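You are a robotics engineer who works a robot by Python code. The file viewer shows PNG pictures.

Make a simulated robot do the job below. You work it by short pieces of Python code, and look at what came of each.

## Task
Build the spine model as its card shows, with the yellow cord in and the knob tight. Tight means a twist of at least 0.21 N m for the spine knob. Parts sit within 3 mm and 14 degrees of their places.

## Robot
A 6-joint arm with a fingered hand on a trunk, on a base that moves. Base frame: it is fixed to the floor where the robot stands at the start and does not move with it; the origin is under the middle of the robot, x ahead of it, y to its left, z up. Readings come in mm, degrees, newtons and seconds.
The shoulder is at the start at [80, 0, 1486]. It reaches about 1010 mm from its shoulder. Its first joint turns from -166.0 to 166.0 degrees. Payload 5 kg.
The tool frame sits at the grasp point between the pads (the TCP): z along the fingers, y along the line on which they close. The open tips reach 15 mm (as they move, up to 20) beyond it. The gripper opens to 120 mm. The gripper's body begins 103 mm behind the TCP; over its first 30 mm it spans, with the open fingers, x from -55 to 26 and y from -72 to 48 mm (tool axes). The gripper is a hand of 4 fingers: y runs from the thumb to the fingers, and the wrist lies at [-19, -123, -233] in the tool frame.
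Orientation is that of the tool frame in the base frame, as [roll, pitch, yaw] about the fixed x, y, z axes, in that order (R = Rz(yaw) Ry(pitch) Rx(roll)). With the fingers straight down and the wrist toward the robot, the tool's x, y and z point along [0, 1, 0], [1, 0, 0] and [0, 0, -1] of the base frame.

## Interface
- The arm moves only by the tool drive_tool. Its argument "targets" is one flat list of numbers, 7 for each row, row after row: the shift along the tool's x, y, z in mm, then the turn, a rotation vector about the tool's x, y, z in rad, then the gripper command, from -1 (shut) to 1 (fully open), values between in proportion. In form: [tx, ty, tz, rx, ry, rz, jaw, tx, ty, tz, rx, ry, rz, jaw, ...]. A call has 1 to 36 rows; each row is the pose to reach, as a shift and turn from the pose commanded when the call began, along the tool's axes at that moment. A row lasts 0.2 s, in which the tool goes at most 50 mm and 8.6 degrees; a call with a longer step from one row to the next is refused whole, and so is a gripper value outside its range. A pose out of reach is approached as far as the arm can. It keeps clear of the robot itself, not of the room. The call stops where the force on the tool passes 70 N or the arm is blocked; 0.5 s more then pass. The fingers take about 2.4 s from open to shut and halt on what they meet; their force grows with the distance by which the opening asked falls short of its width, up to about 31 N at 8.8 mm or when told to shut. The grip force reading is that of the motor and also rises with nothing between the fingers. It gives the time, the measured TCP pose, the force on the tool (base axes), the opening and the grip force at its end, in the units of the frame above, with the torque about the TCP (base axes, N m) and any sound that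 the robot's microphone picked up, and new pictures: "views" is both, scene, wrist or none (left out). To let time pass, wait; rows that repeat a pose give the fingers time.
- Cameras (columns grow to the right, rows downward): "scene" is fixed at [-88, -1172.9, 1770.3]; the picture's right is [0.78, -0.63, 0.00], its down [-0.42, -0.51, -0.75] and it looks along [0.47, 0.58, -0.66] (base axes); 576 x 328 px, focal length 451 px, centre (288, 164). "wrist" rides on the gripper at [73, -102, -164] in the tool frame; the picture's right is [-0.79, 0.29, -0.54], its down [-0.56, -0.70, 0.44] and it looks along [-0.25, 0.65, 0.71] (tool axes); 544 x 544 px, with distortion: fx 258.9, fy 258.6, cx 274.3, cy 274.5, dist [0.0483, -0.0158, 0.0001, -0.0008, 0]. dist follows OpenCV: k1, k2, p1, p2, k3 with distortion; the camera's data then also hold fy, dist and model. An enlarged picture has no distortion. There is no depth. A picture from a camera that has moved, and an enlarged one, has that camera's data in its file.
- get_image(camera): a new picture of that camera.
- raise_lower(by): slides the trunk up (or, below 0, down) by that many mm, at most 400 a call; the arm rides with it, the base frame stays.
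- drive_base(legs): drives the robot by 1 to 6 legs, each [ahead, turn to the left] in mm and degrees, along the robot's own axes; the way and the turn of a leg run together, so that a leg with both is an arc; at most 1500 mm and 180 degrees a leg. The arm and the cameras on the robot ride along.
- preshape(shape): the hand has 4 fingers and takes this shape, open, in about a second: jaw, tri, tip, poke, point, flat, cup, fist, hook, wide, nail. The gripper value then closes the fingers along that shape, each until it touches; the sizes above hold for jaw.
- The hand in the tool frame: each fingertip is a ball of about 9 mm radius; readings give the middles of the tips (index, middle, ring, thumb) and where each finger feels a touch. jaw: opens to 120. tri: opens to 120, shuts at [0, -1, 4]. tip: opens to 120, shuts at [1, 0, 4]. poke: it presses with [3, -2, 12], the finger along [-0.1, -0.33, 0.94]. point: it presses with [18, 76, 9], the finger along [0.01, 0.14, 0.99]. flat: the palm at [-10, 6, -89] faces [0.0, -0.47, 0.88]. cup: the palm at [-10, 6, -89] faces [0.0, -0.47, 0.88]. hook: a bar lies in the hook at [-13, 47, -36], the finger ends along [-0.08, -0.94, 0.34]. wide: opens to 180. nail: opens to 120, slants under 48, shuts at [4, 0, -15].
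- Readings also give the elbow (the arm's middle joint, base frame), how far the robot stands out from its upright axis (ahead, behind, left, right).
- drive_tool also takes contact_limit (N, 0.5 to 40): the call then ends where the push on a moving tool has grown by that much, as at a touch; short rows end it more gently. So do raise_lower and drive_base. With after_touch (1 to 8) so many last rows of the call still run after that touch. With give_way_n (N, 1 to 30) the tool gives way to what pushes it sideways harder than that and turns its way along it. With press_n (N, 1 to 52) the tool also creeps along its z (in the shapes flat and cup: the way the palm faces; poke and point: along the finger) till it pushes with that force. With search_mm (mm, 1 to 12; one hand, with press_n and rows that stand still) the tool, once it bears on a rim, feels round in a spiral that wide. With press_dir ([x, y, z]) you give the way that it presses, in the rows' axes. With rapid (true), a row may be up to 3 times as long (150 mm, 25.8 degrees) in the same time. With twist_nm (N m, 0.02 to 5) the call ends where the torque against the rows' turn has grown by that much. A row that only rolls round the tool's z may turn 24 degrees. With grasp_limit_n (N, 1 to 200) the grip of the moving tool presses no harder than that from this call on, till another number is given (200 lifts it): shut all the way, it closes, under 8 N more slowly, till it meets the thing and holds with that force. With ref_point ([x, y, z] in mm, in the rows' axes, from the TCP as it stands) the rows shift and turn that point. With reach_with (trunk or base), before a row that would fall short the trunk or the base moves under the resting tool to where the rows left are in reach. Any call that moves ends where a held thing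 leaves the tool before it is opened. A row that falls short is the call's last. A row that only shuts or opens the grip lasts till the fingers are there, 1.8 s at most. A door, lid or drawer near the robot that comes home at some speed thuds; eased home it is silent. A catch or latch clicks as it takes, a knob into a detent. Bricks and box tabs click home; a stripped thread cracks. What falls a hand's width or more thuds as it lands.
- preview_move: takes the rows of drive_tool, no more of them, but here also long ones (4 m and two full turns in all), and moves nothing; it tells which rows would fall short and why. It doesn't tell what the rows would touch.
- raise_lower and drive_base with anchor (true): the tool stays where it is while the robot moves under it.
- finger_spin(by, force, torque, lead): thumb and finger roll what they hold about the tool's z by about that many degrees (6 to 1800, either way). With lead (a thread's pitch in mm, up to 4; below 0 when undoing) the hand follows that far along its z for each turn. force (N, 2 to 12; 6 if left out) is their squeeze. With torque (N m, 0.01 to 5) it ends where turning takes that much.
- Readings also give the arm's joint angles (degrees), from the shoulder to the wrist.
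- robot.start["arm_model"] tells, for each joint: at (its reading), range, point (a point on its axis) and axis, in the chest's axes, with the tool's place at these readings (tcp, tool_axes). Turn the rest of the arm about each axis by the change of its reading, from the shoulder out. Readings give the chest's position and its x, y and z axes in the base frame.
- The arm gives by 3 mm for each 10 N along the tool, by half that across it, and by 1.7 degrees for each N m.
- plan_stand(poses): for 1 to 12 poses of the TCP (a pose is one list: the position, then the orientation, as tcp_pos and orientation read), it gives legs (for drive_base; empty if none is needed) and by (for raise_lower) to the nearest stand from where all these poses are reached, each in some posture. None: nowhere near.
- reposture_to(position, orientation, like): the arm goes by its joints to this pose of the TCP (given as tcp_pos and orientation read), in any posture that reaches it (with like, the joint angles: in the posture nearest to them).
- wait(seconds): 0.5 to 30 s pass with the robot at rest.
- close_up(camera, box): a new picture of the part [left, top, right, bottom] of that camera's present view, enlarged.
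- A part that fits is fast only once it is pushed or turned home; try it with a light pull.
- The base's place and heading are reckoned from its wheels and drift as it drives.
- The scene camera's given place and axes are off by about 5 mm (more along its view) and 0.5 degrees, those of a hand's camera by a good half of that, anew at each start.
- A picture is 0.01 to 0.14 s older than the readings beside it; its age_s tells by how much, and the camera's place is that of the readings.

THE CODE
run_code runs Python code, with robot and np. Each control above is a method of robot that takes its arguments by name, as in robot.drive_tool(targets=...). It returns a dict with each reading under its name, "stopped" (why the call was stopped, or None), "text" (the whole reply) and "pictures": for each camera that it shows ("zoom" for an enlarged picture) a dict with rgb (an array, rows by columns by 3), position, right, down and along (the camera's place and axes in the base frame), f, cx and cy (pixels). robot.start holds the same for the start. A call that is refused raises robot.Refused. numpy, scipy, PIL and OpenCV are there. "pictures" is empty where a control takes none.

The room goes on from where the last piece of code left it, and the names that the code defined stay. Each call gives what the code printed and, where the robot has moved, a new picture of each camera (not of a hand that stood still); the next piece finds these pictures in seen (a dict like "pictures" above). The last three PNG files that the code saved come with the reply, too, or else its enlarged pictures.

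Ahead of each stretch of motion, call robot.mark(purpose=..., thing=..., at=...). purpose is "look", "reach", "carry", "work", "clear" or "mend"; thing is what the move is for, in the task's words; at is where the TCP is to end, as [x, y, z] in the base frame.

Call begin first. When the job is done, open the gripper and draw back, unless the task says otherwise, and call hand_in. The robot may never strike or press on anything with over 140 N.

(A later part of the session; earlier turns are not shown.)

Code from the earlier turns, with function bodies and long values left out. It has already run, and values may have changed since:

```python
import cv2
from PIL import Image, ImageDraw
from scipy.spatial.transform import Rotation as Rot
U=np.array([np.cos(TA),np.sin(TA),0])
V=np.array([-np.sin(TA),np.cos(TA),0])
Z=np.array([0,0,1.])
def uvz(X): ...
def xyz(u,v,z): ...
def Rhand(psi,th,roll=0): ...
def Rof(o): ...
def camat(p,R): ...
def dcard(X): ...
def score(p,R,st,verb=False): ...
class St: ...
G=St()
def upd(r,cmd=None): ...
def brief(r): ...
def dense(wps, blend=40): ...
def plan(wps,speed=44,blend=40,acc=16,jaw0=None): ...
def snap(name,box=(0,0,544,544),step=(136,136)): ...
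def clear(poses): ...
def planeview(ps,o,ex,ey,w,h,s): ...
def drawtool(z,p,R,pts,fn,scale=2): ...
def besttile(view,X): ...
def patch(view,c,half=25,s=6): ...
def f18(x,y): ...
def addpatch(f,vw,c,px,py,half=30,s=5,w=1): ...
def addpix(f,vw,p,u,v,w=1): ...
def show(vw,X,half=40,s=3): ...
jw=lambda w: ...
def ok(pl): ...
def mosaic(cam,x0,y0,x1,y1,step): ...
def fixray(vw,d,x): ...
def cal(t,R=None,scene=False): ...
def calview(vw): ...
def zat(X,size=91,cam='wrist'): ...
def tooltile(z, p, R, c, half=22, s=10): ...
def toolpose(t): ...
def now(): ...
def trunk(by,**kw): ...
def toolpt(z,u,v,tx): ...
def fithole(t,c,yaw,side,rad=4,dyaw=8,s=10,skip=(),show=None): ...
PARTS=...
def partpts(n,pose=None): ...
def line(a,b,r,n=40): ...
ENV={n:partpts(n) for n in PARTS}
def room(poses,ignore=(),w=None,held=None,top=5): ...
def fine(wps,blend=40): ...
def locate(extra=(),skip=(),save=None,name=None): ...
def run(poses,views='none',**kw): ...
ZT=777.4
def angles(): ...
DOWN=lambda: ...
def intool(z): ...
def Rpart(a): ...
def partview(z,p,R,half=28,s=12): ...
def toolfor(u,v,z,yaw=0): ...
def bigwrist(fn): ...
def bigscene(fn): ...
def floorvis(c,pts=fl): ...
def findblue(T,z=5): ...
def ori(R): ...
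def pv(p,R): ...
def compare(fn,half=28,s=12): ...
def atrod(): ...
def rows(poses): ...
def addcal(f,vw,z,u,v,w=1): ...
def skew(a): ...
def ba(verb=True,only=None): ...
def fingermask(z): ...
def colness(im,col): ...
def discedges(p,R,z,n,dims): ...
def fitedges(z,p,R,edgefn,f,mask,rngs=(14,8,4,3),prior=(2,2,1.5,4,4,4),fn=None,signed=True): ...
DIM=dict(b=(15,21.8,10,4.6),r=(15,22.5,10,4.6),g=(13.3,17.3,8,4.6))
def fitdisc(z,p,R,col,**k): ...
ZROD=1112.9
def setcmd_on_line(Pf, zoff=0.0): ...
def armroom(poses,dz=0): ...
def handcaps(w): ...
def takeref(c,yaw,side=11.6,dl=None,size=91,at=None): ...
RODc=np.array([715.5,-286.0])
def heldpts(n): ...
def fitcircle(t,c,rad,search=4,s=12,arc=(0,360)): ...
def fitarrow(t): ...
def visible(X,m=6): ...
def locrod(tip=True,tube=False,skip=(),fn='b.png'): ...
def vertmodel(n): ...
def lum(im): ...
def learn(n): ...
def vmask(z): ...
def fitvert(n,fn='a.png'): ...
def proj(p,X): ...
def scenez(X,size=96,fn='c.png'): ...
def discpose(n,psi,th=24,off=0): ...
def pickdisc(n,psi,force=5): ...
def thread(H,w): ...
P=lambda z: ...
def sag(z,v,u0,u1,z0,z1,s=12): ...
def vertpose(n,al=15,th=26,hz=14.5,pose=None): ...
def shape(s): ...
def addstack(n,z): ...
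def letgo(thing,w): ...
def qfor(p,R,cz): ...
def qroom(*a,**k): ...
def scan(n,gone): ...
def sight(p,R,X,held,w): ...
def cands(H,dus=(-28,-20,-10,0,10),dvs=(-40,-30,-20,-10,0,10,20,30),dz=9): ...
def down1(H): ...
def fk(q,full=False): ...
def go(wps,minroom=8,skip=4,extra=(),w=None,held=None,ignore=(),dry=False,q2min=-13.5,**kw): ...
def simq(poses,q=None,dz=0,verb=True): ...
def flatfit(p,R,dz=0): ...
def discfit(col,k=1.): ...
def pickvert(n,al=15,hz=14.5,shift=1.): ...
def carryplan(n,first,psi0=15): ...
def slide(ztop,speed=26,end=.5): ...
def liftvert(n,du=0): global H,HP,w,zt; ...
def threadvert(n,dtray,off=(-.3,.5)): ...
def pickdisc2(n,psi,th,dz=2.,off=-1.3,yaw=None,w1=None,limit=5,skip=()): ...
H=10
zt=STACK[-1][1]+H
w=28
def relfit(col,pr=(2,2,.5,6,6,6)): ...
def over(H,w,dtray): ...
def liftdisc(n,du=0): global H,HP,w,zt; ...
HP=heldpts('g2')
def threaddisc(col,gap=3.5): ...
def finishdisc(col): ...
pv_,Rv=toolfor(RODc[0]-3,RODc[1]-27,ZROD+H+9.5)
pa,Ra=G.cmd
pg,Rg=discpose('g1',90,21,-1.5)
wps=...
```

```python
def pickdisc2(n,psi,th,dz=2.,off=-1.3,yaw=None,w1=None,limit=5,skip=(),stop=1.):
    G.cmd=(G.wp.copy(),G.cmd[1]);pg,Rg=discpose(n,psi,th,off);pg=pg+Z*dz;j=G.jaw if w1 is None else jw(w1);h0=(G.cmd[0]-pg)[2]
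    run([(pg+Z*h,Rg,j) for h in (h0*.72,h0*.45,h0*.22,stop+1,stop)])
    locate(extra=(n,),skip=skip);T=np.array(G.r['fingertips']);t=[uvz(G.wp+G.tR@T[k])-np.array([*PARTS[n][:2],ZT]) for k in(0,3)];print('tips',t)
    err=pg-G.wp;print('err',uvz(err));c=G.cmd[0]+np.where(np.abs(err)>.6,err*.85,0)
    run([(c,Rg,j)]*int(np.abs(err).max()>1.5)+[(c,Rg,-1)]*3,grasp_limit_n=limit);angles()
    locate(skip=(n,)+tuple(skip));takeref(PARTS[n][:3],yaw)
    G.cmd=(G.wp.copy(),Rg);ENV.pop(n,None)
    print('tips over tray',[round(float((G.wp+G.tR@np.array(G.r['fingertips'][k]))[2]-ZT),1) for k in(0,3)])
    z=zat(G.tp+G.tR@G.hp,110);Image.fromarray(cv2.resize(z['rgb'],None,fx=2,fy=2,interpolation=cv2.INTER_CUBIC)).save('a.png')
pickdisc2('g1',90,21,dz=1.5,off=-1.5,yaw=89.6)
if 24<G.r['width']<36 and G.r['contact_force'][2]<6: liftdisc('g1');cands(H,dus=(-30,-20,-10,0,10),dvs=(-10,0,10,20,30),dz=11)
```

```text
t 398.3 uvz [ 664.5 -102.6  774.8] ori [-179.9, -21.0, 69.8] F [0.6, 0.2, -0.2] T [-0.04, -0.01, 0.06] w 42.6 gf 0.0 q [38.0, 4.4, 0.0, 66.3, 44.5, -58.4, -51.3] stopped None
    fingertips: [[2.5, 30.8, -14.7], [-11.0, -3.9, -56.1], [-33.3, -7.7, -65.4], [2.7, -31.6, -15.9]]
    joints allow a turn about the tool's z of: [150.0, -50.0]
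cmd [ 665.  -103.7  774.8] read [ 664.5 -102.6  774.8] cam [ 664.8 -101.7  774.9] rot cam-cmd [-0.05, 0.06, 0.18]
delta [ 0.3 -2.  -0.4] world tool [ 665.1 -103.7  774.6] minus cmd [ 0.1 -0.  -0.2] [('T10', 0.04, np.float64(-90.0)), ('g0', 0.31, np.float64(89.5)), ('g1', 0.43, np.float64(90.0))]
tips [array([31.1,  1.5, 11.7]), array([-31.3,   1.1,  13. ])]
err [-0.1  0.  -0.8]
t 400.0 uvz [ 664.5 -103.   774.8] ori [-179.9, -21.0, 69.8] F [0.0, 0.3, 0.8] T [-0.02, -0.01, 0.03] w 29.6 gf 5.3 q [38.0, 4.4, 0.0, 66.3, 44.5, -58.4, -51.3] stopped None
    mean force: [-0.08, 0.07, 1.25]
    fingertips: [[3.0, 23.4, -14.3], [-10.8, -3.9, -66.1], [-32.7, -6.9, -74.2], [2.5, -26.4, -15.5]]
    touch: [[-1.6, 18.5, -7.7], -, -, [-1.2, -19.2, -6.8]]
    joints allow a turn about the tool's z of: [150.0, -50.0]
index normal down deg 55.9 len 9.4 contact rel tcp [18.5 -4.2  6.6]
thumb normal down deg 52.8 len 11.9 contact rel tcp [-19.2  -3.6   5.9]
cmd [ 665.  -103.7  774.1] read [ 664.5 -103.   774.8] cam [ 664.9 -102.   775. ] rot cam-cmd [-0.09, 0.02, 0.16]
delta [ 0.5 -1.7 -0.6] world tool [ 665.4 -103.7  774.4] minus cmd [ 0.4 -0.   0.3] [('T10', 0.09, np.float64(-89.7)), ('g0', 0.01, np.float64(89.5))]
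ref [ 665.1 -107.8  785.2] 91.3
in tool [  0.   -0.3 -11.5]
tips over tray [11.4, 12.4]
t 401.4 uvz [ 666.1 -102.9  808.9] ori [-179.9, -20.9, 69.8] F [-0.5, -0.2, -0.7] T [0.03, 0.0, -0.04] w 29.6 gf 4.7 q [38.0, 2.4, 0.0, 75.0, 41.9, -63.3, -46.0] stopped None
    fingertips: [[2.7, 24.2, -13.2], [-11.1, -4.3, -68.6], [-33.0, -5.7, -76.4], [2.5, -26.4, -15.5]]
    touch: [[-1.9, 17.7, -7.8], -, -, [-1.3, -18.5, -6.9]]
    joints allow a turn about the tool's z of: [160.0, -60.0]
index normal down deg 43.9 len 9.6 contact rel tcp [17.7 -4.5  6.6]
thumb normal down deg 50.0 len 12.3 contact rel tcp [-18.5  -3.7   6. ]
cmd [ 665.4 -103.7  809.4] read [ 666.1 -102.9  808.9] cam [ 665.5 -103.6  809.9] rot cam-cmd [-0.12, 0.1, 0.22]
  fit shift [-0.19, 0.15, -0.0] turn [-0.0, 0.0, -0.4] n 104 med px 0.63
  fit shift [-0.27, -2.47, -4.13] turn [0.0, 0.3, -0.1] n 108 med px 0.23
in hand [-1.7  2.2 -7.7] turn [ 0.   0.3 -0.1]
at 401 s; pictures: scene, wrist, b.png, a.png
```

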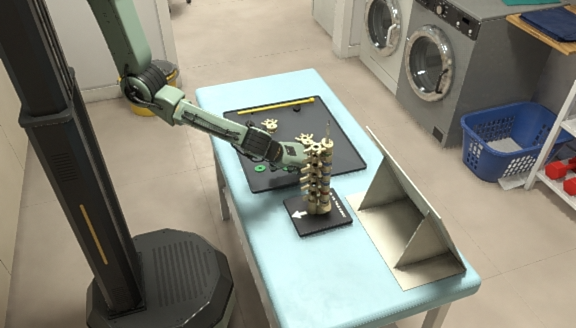

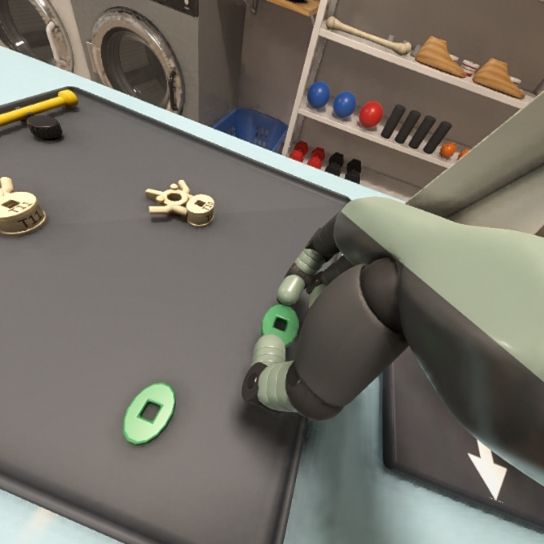

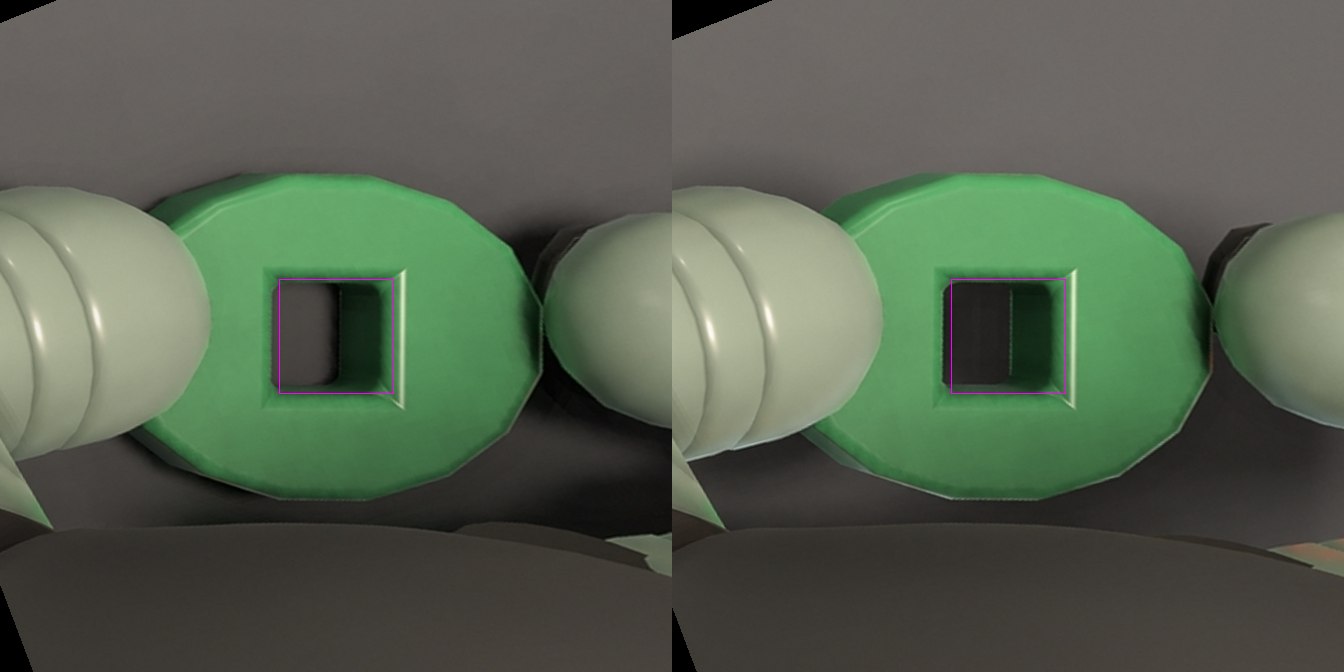

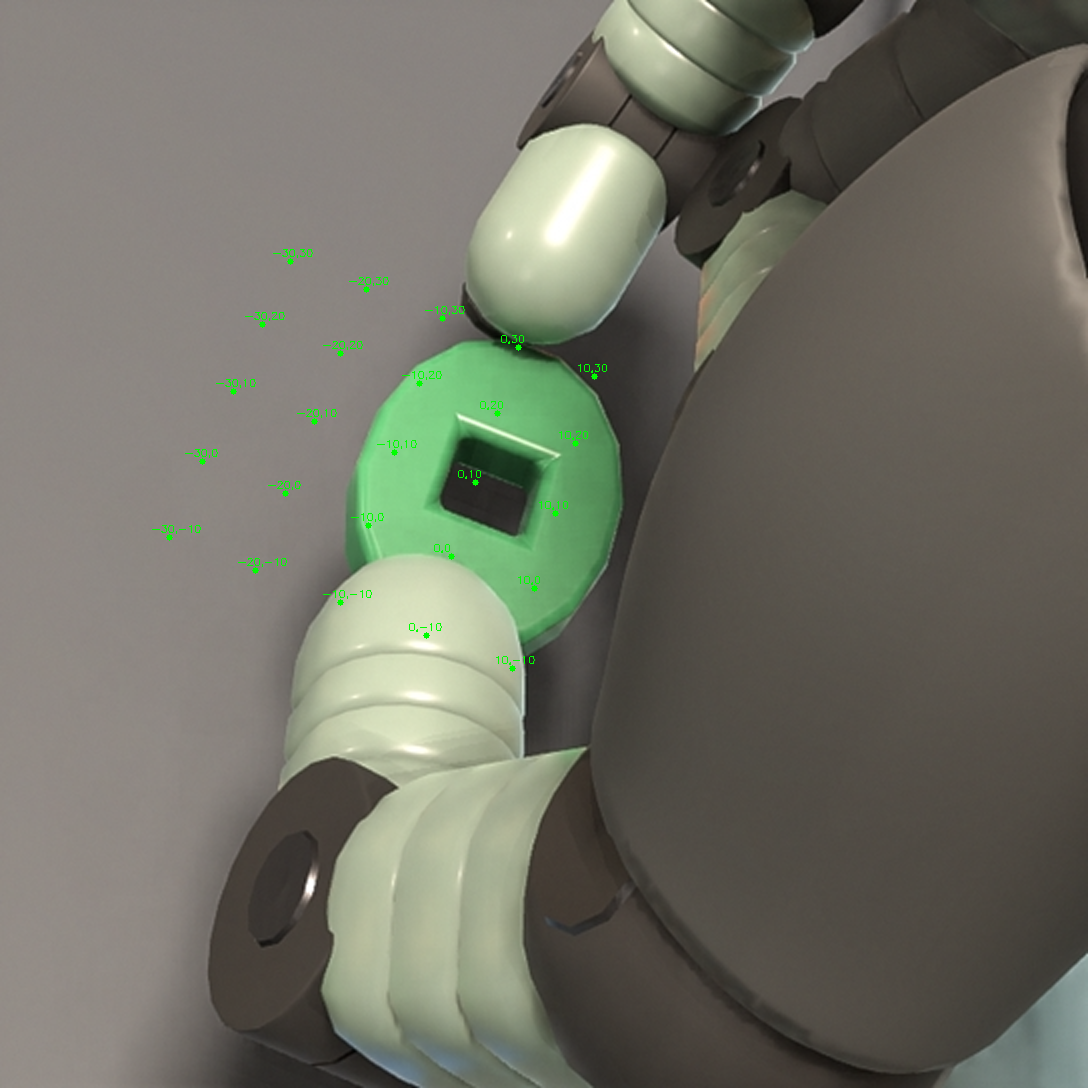

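```python
DIM['g']=(13.65,17.7,8,4.6);G.ref.pop('fit');G.hp,G.hR=G.ref['p'].copy(),G.ref['R'].copy()
def discfit(col,k=1.,dzmax=1.):
    p,R=relfit(col);pa_,Ra=G.ref['fit'];rvv=Rot.from_matrix(Ra.T@R).as_rotvec()*np.array([k,k,1])
    p=G.ref['p']+(p-pa_);dz=float(np.clip((p-G.ref['p'])@G.ref['R'][:,2],-dzmax,0))
    G.hp=flatfit(p,R,dz)[0];G.hR=G.ref['R']@Rot.from_rotvec(rvv).as_matrix();print('in hand',G.hp,'turn',np.degrees(rvv))
compare('b.png');discfit('g',dzmax=0.1);HP=heldpts('g1')
pv_,Rv=toolfor(RODc[0],RODc[1]+9,ZROD+H+11);print(uvz(pv_))
wps=[(xyz(685,-90,900),Rhand(80,21),-1,50),(xyz(722,-130,1090),Rhand(35,21),-1,55),(xyz(716,-215,1124),Rhand(4,21),-1,30),(pv_,Rv,-1)]
if go(wps,held=HP,w=w,minroom=8,speed=40,acc=9): atrod();discfit('g',1.);locrod(fn='c.png')
```

```text
cmd [ 665.4 -103.7  809.4] read [ 666.1 -102.9  808.9] cam [ 665.5 -103.6  809.9] rot cam-cmd [-0.12, 0.1, 0.22]
  fit shift [-0.14, 0.13, -0.0] turn [-0.0, 0.0, -0.6] n 105 med px 0.48
  fit shift [-0.07, -0.63, -0.98] turn [0.5, -0.1, 0.3] n 106 med px 0.26
in hand [  0.   -0.2 -11.4] turn [ 0.5 -0.1  0.3]
[ 719.5 -277.4 1121.2]
rows 19 ikerr 0.0001 maxstep 10.8 min [ 19.5  -4.7   0.   77.2 -25.9 -95.5 -43.9] max [ 37.8  12.8   0.  125.1  41.3 -63.6  62.6] end [ 25.5  12.8   0.  115.9 -25.9 -93.9  62.6]
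arm room [('stack', (74, 0)), ('rod', (127, 0)), ('rim', (186, 0))]
room [('rod', (10.0, 'held', 45)), ('stack', (42.8, 'palm', 0)), ('rim', (65.0, 'held', 0)), ('g0', (75.1, 'thumb', 0)), ('card', (129.2, 'index', 19))]
t 405.6 uvz [ 721.3 -276.6 1119.9] ori [179.5, -20.3, -21.4] F [0.5, -0.2, -0.8] T [0.01, 0.04, 0.02] w 29.6 gf 4.6 q [25.1, 13.0, 0.0, 115.7, -26.2, -94.3, 62.5] stopped None
    fingertips: [[2.7, 24.2, -13.2], [-11.1, -4.3, -68.6], [-33.0, -5.7, -76.4], [2.5, -26.4, -15.5]]
    touch: [[-2.6, 17.7, -7.1], -, -, [-1.3, -19.4, -7.6]]
    joints allow a turn about the tool's z of: [30.0, -160.0]
index normal down deg 47.2 len 10.4 contact rel tcp [ -5.3 -17.5   5.9]
thumb normal down deg 50.6 len 11.2 contact rel tcp [-3.4 19.5  6.5]
cmd [ 719.5 -277.4 1121.2] read [ 721.3 -276.6 1119.9] cam [ 721.4 -277.4 1121.8] rot cam-cmd [0.13, 0.4, 0.14]
pred tip px [542.2 570.9]
  fit shift [-0.07, -0.62, -1.47] turn [-1.2, 0.3, 0.0] n 102 med px 0.3
in hand [ -0.3   0.  -10.6] turn [-0.7  0.2  0.3]
cmd [ 719.5 -277.4 1121.2] read [ 721.3 -276.6 1119.9] cam [ 721.4 -277.4 1121.8] rot cam-cmd [0.13, 0.4, 0.14]
delta [0. 0. 0.] world tool [ 721.4 -277.4 1121.8] minus cmd [ 1.9 -0.   0.6] []
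ROD delta [-0.6  0.7 -0.7] world tool [ 720.8 -276.7 1121. ] minus cmd [ 1.3  0.7 -0.2] [('arrow', 1.11), ('tip', 0.03)]
at 406 s; pictures: scene, wrist, a.png, b.png, c.png
```

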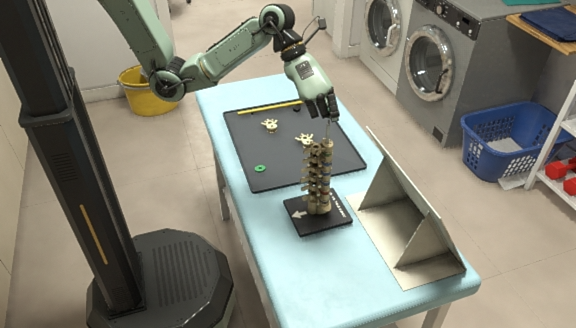

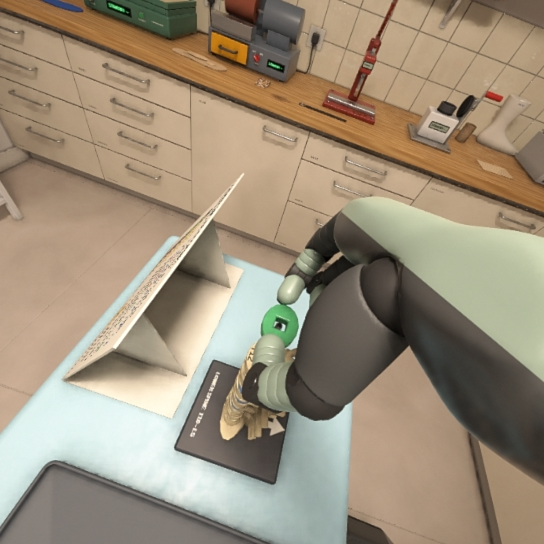

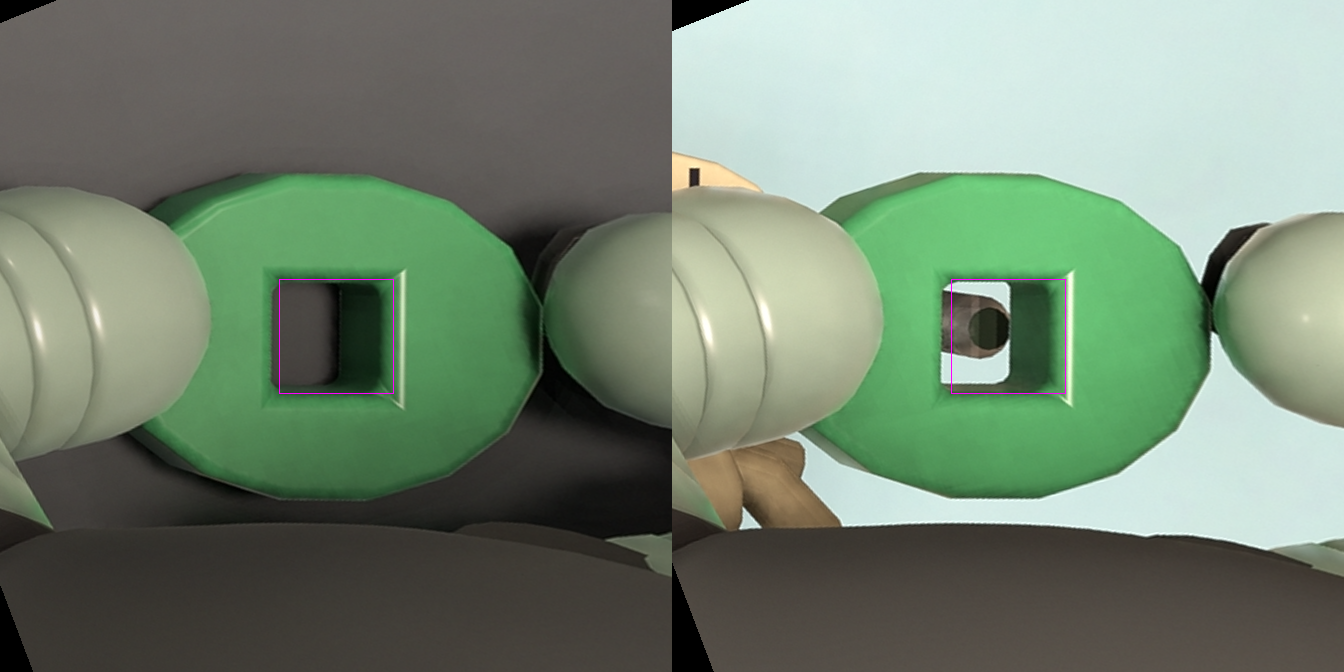

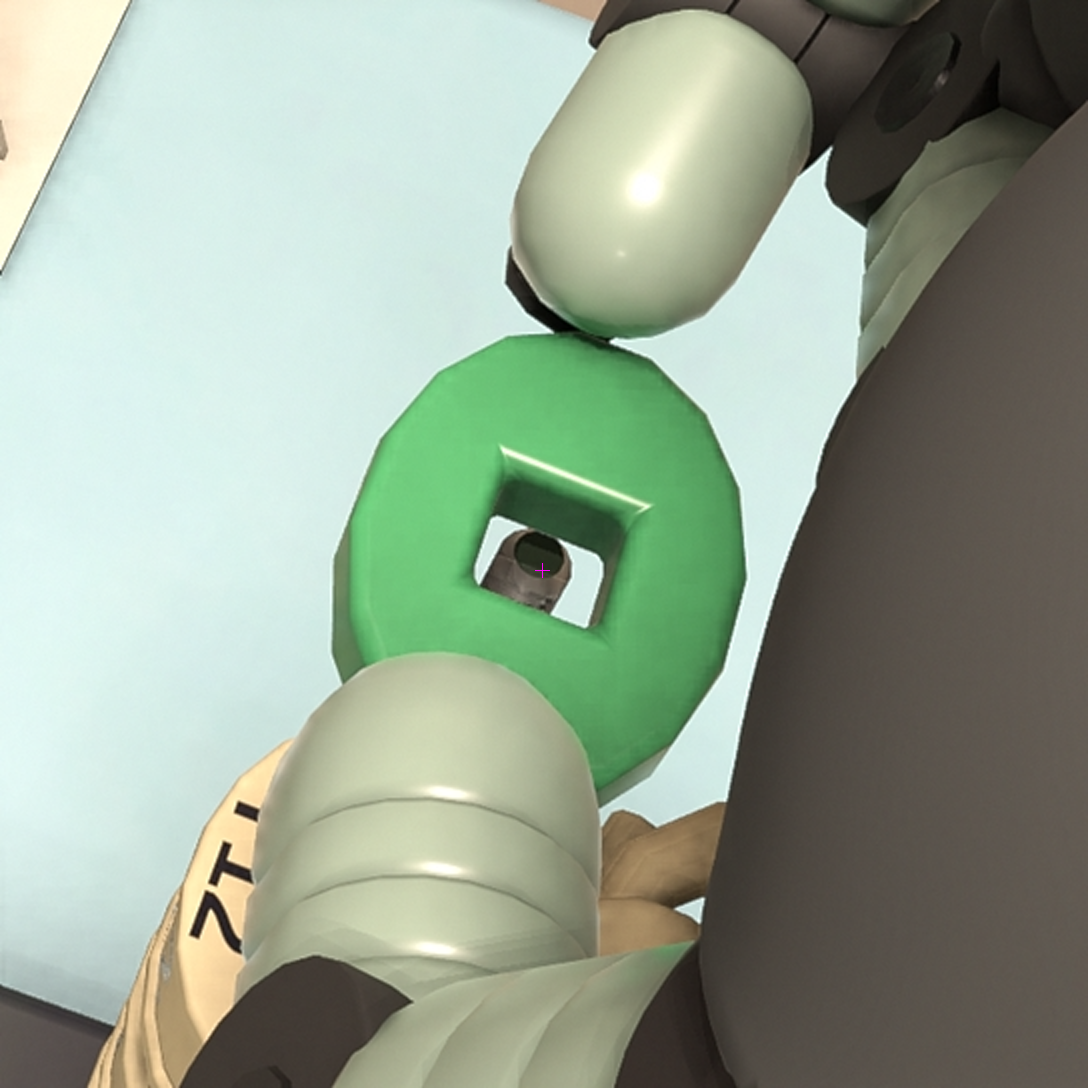

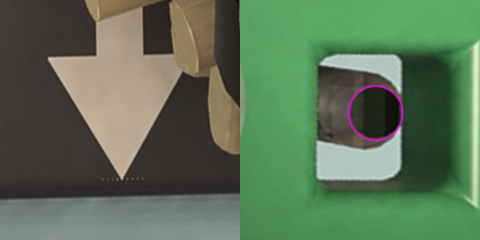

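```python
def threaddisc(col,off,gap=4.):
    G.cmd=(G.wp.copy(),G.cmd[1]);G.off=np.array(off,float);print('tilt of hand',round(np.degrees(np.arcsin(P(1000)[1][2,0])),1))
    pl=plan([P(ZROD+H+gap)],speed=8,acc=5)
    if room([P(zt+5),P((zt+1120)/2)],w=w,top=2)<1 or not ok(pl+[P(zt)]): return False
    run(pl);compare('a.png');discfit(col);locrod(fn='c.png')
    b=G.wp+G.tR@(G.hp+G.hR@np.array([0,0,-H]));e=uvz(b)-np.array([*RODc,ZROD]);print('hole bottom minus tip',e)
    if np.hypot(*(e[:2]-off))>2.8 or e[2]<-.3: return False
    return finishdisc(col)
if threaddisc('g',(0,3.2)):
    F=uvz(np.array(G.r['contact_force']))
    if np.hypot(*F[:2])<3: G.off=G.off+.25*F[:2];compare('b.png');slide(zt,end=1.8);scenez(xyz(*RODc,zt-20),64,'c.png')
```

```text
tilt of hand 21.1
room [('rod', (7.3, 'index', 0)), ('stack', (8.8, 'index', 0))]
t 406.5 uvz [ 718.8 -282.7 1116.5] ori [-179.4, -20.6, -21.7] F [-1.0, -0.1, -0.7] T [0.01, 0.0, -0.01] w 29.2 gf 5.1 q [26.3, 12.9, 0.0, 115.2, -24.7, -93.6, 62.4] stopped None
    fingertips: [[3.7, 24.1, -13.8], [-11.1, -4.3, -68.6], [-33.0, -5.7, -76.4], [2.5, -26.4, -15.5]]
    touch: [[-2.7, 17.7, -6.8], -, -, [-2.2, -19.4, -7.7]]
    joints allow a turn about the tool's z of: [30.0, -160.0]
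cmd [ 719.6 -282.7 1115.1] read [ 718.8 -282.7 1116.5] cam [ 718.8 -283.3 1117.7] rot cam-cmd [-0.22, 0.44, 0.16]
  fit shift [-0.16, -0.27, -0.73] turn [-0.5, -0.1, 0.2] n 100 med px 0.29
in hand [ -0.4  -0.1 -10.6] turn [-1.3  0.1  0.5]
cmd [ 719.6 -282.7 1115.1] read [ 718.8 -282.7 1116.5] cam [ 718.8 -283.3 1117.7] rot cam-cmd [-0.22, 0.44, 0.16]
delta [0. 0. 0.] world tool [ 718.8 -283.3 1117.7] minus cmd [-0.8 -0.6  2.6] []
ROD delta [ 0.4  1.7 -2. ] world tool [ 719.2 -281.6 1115.7] minus cmd [-0.4  1.1  0.6] [('arrow', 0.73), ('tip', 0.03)]
hole bottom minus tip [-0.4  4.4  4.6]
t 408.6 uvz [ 720.  -287.9 1078.5] ori [-178.9, -20.8, -22.4] F [-0.3, 0.1, -0.3] T [-0.02, -0.03, -0.01] w 29.4 gf 3.3 q [27.0, 11.0, 0.0, 111.0, -24.2, -88.2, 65.0] stopped None
    fingertips: [[3.8, 22.5, -14.4], [-11.6, -3.9, -64.8], [-33.2, -6.6, -72.6], [2.9, -27.3, -16.3]]
    touch: [[-2.1, 16.8, -8.1], -, -, [-2.1, -19.0, -7.4]]
    joints allow a turn about the tool's z of: [40.0, -170.0]
index normal down deg 49.6 len 10.3 contact rel tcp [ -5.3 -16.8   6.5]
thumb normal down deg 51.1 len 13.2 contact rel tcp [-4.  19.   6.5]
cmd [ 719.7 -285.9 1078.2] read [ 720.  -287.9 1078.5] cam [ 720.2 -287.5 1079.1] rot cam-cmd [-0.26, 0.11, -0.12]
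force [-0.3 -0.  -0.3]
cmd [ 719.7 -285.9 1078.2] read [ 720.  -287.9 1078.5] cam [ 720.2 -287.5 1079.1] rot cam-cmd [-0.26, 0.11, -0.12]
rows 7 ikerr 0.0001 maxstep 1.7 min [ 27.3   8.8   0.  106.8 -23.9 -87.3  65.3] max [ 27.3  10.6   0.  110.5 -23.7 -82.3  67.5] end [ 27.3   8.8   0.  106.9 -23.9 -82.4  67.5]
t 410.0 uvz [ 720.3 -286.5 1040.4] ori [-179.0, -20.8, -22.4] F [-0.5, 0.8, 0.3] T [-0.01, 0.0, -0.03] w 29.4 gf 2.7 q [27.0, 8.9, 0.0, 106.7, -24.4, -82.4, 67.6] stopped None
    fingertips: [[3.8, 22.5, -14.4], [-11.6, -3.9, -64.8], [-33.2, -6.6, -72.6], [2.9, -27.3, -16.3]]
    touch: [[-1.1, 16.8, -7.7], -, -, [-2.1, -18.7, -7.2]]
    joints allow a turn about the tool's z of: [50.0, -180.0]
index normal down deg 51.8 len 10.1 contact rel tcp [ -4.3 -16.8   6.5]
thumb normal down deg 50.6 len 13.5 contact rel tcp [-4.  18.7  6.3]
cmd [ 719.6 -285.9 1039.4] read [ 720.3 -286.5 1040.4] cam [ 721.  -288.1 1040.1] rot cam-cmd [-0.28, 0.25, -0.16]
top [ 716.8 -288.  1049.9] aim 1047.4
at 410 s; pictures: scene, wrist, b.png, a.png, c.png
```

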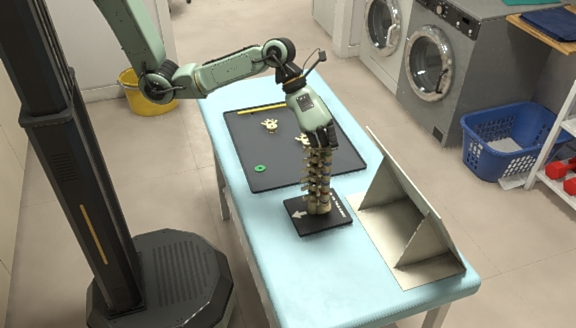

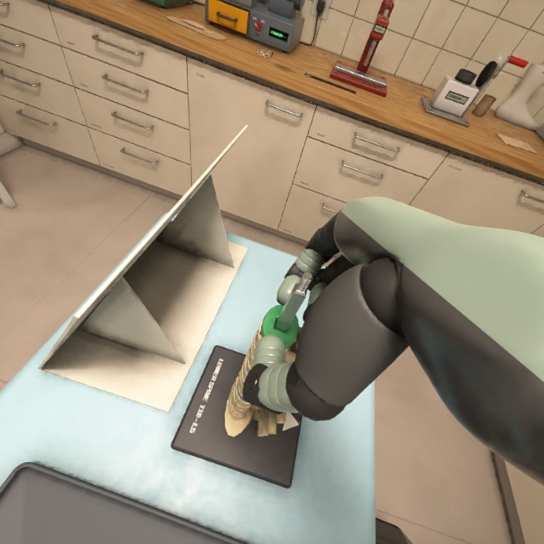

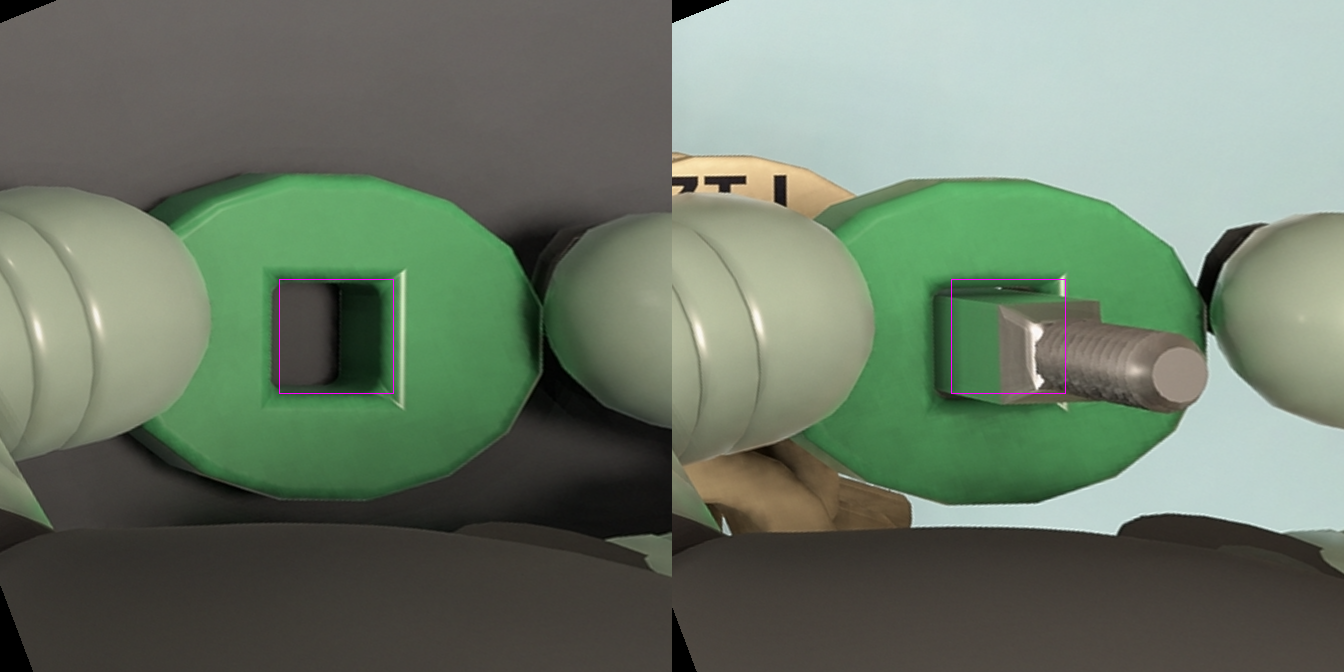

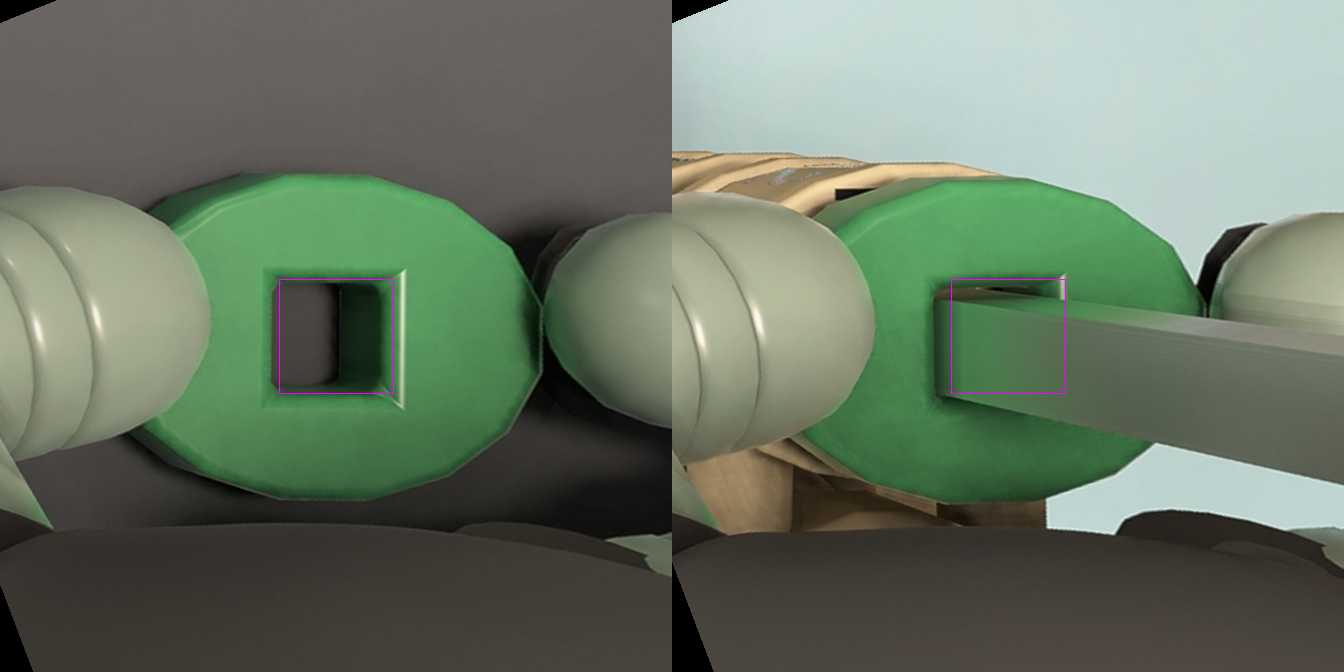

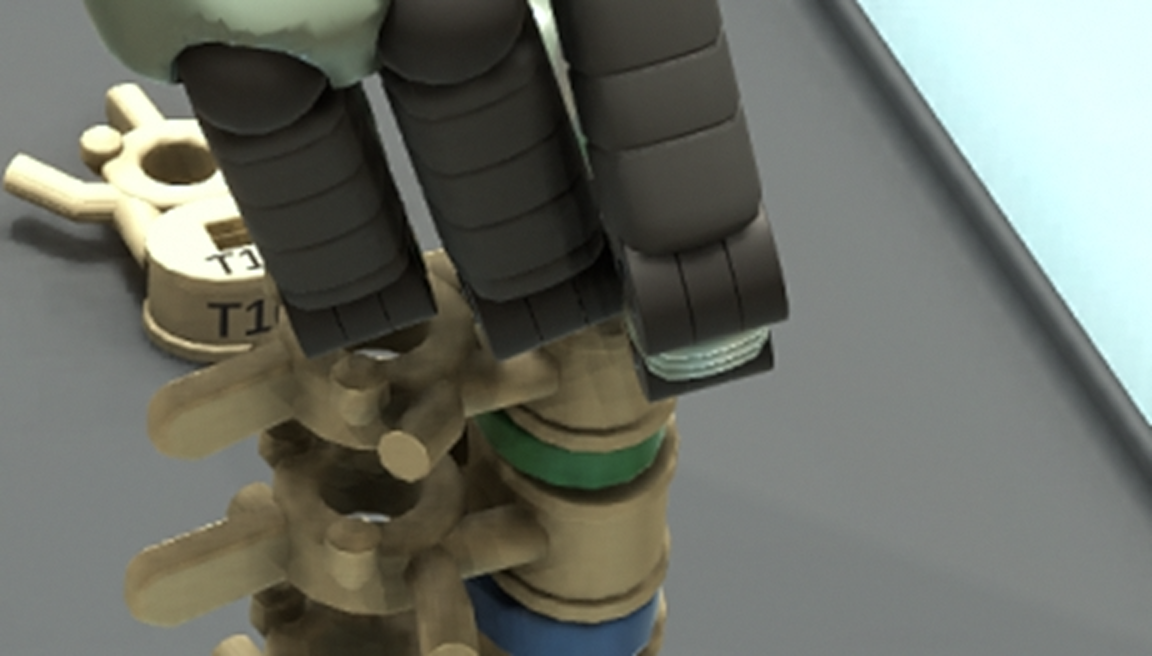

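```python
robot.mark(purpose='clear',thing='green disc',at=list(G.cmd[0]-U*40+Z*35))
pa,Ra=G.cmd;run([(pa-Z*1.,Ra,jw(43))]*2,grasp_limit_n=200);addstack('g1',zt)
pg,Rg,wg=vertpose('T11',15,hz=13.6)
wps=[(pa-U*8+Z*20,Ra,jw(43),12),(xyz(672,-280,1082),Rhand(0,22),jw(48),25),(xyz(678,-170,1060),Rhand(3,24),jw(75),50),(xyz(735,30,900),Rhand(10,26),1,60),(pg+Z*52+U*6-V*12,Rg,1,20),(pg+Z*36,Rg,1)]
robot.mark(purpose='reach',thing='vertebra T11',at=list(pg))
if go(wps,minroom=9,skip=2):
    shape('tip');locate(extra=('T11',),save='a.png');scenez(xyz(*RODc,1025),64)
    z=zat(xyz(690,170,795),130);drawtool(z,pg-G.dl,Rg,[(0,-wg/2-9.9,4),(0,wg/2+8.7,4)],'b.png')
```

```text
t 411.4 uvz [ 720.4 -288.9 1038.4] ori [-178.9, -20.8, -22.4] F [0.1, 0.6, -0.5] T [0.0, 0.02, 0.01] w 42.4 gf 0.0 q [27.1, 8.9, 0.0, 106.5, -24.4, -82.1, 67.6] stopped None
    fingertips: [[4.0, 30.5, -15.2], [-10.6, -4.1, -56.3], [-33.4, -8.1, -66.0], [2.5, -31.6, -16.3]]
    joints allow a turn about the tool's z of: [50.0, -180.0]
rows 17 ikerr 0.0 maxstep 6.4 min [-36.5  -6.3   0.   80.5 -45.  -86.7  62.2] max [ 29.    8.8   0.  123.2 -22.3 -75.5 129.8] end [-36.5  -0.6   0.   80.5 -45.  -76.6 129.8]
arm room [('rod', (152, 0)), ('cord', (184, 16)), ('rim', (184, 16))]
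room [('rod', (15.2, 'middle', 0)), ('stack', (16.0, 'index', 0)), ('T11', (35.6, 'thumb', 47)), ('cord', (42.7, 'thumb', 47)), ('T10', (55.5, 'index', 47))]
t 415.2 uvz [682.9 158.  828.7] ori [179.9, -25.8, -5.4] F [0.3, 0.6, 0.4] T [-0.02, 0.01, 0.03] w 109.7 gf 0.0 q [-36.8, -0.3, 0.0, 80.0, -45.0, -76.9, 130.2] stopped None
    fingertips: [[1.0, 67.8, 3.0], [-10.6, -4.1, -56.3], [-33.4, -8.1, -66.0], [0.0, -68.6, 2.6]]
    joints allow a turn about the tool's z of: [70.0, -70.0]
cmd [684.4 156.7 830.6] read [683.1 157.8 828.9] cam [684.4 158.  830.3] rot cam-cmd [0.02, 0.26, -0.04]
delta [ 1.3 -1.2 -0. ] world tool [685.8 156.7 830.3] minus cmd [ 1.4 -0.  -0.3] [('T11', 0.16, np.float64(-90.0)), ('T10', 0.11, np.float64(-90.1))]
at 419 s; pictures: scene, wrist, a.png, c.png, b.png
```

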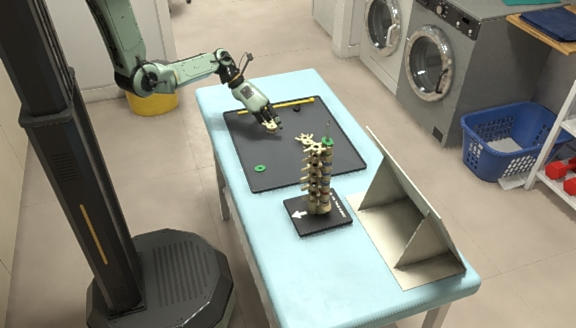

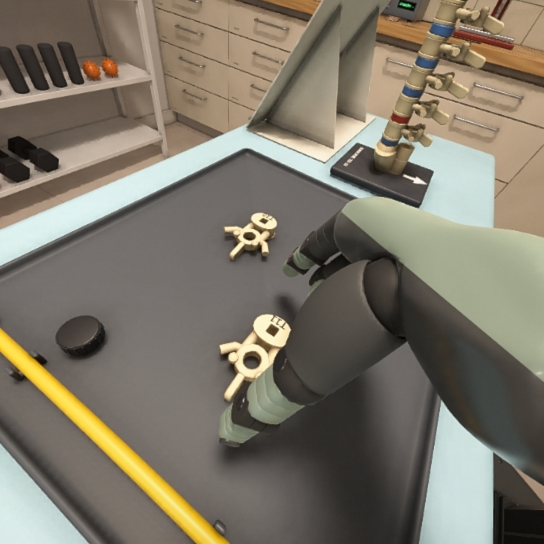

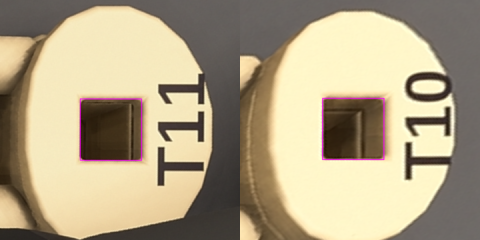

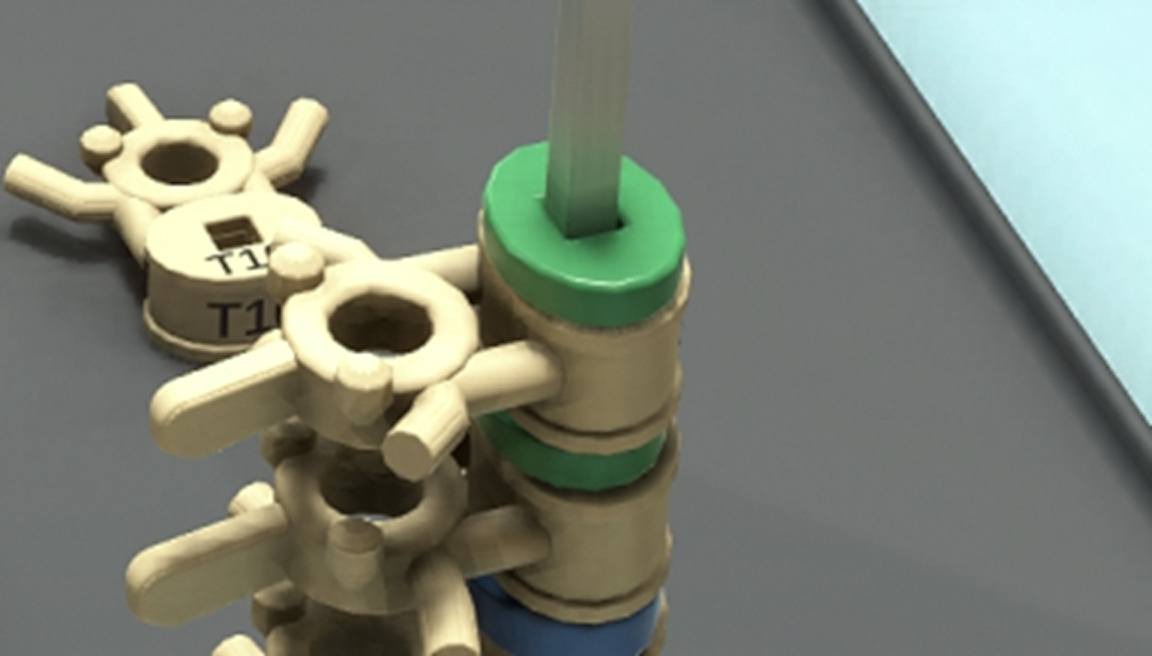

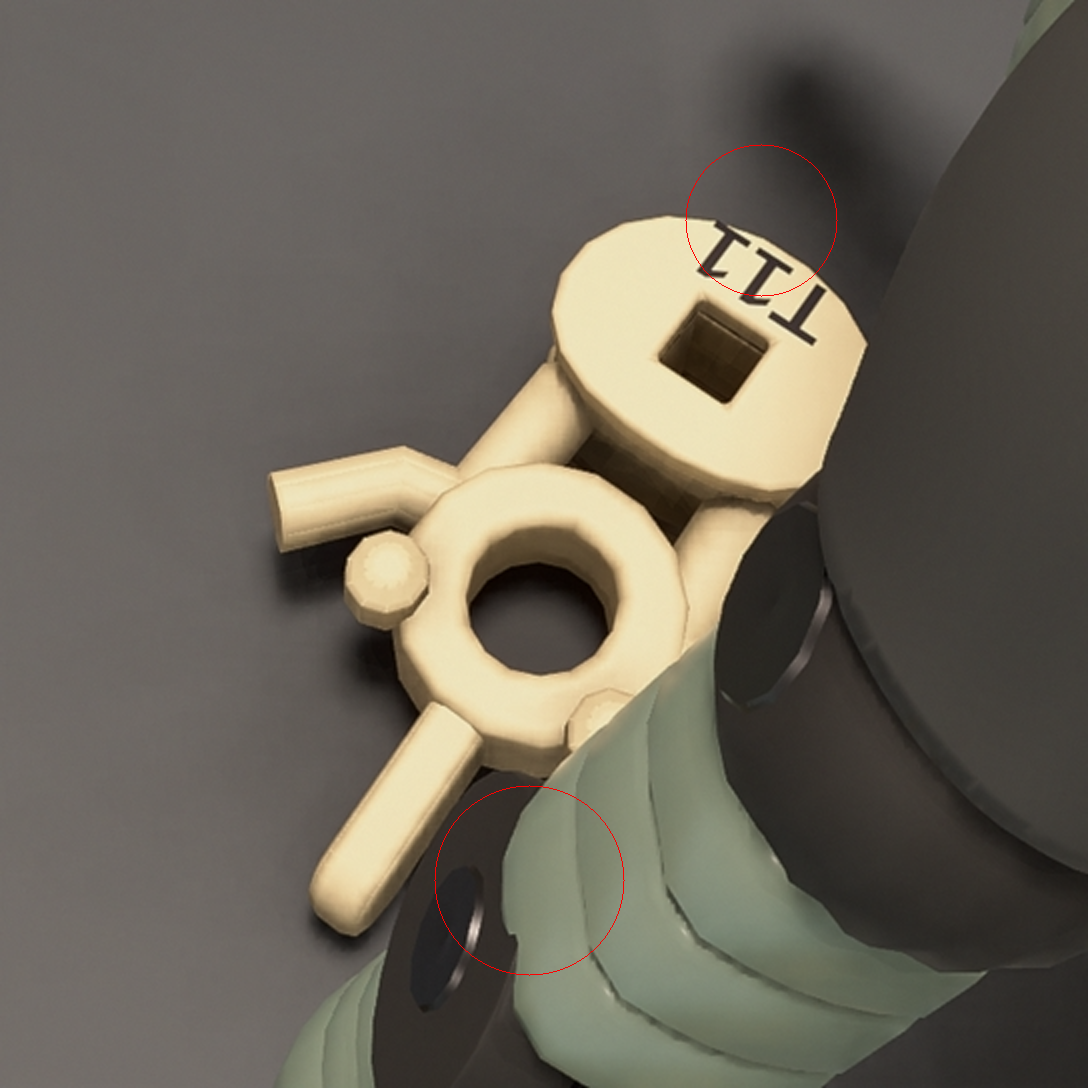

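```python
KV=[]
def keep(name,X,size=91):
    z=zat(X,size);z=dict(z);z['position']=z['position']+G.dl;KV.append((name,z));return z
zk=keep('knob',xyz(817,235,790));zf=keep('fork_far',xyz(826,270,788),110)
Image.fromarray(np.hstack([zk['rgb'],zf['rgb']])).save('k.png')
if pickvert('T11',al=15,hz=13.6,shift=.6):
    if 47<G.r['width']<58: liftvert('T11',1);Image.fromarray(np.hstack([zk['rgb'],zf['rgb']])).save('c.png')
```

```text
room 3.0
room [('T11', (3.0, 'thumb', 0)), ('cord', (48.9, 'thumb', 0)), ('T10', (63.7, 'index', 0))]
t 424.3 uvz [682.4 155.3 794.5] ori [180.0, -25.8, -5.4] F [0.2, 0.1, 0.0] T [-0.03, 0.03, -0.05] w 70.1 gf 0.0 q [-36.5, 1.2, 0.0, 72.0, -46.2, -72.2, 134.6] stopped None
    fingertips: [[0.4, 43.0, 4.7], [-11.1, -4.2, -54.6], [-32.7, -8.1, -65.1], [-0.1, -46.6, 4.1]]
    joints allow a turn about the tool's z of: [70.0, -80.0]
t 426.0 uvz [682.2 155.2 794.3] ori [-179.9, -25.7, -5.5] F [-0.4, -0.1, 0.4] T [0.01, -0.04, 0.01] w 53.5 gf 8.5 q [-36.5, 1.2, 0.0, 72.0, -46.2, -72.2, 134.6] stopped None
    mean force: [-0.1, 0.2, -0.02]
    fingertips: [[0.3, 34.2, 4.7], [-11.0, -4.1, -65.4], [-33.1, -6.7, -73.8], [-0.2, -38.9, 3.1]]
    touch: [[1.2, 27.6, 4.5], -, -, [0.0, -32.0, 1.2]]
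    joints allow a turn about the tool's z of: [70.0, -80.0]
index normal down deg -5.0 len 6.7 contact rel tcp [ 10.  -25.9  -3.6]
thumb normal down deg -14.5 len 7.2 contact rel tcp [-7.7 31.1 -1. ]
cmd [684.5 156.1 794.1] read [682.2 155.2 794.3] cam [683.5 155.  794.8] rot cam-cmd [-0.11, 0.25, -0.08]
delta [0.4 0.2 0.1] world tool [683.9 155.1 794.9] minus cmd [-0.6 -1.   0.8] [('T10', 0.02, np.float64(-90.0))]
ref [690.  141.8 799.4] -87.9
in tool [ 4.1 14.5 -3. ]
t 427.1 uvz [685.6 154.8 836.5] ori [-179.8, -25.7, -5.6] F [0.4, -0.8, -0.1] T [-0.01, 0.0, -0.01] w 53.6 gf 9.1 q [-36.0, -0.6, 0.0, 81.5, -44.6, -77.2, 128.5] stopped None
    fingertips: [[0.3, 34.2, 4.7], [-11.1, -2.4, -69.4], [-33.0, -5.1, -77.9], [-0.2, -38.9, 3.1]]
    touch: [[1.2, 28.0, 5.1], -, -, [0.4, -31.7, 0.9]]
    joints allow a turn about the tool's z of: [70.0, -70.0]
index normal down deg -0.5 len 6.3 contact rel tcp [ 10.3 -26.2  -4.2]
thumb normal down deg -17.1 len 7.6 contact rel tcp [-7.4 30.8 -0.5]
cmd [688.9 155.1 836.9] read [685.6 154.8 836.5] cam [687.3 154.1 835.8] rot cam-cmd [0.04, 0.27, -0.19]
  fit shift [-0.07, 0.02, -0.14] turn [0.1, -0.2, -0.2] n 105 med px 0.1
at 427 s; pictures: scene, wrist, a.png, b.png, c.png
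```

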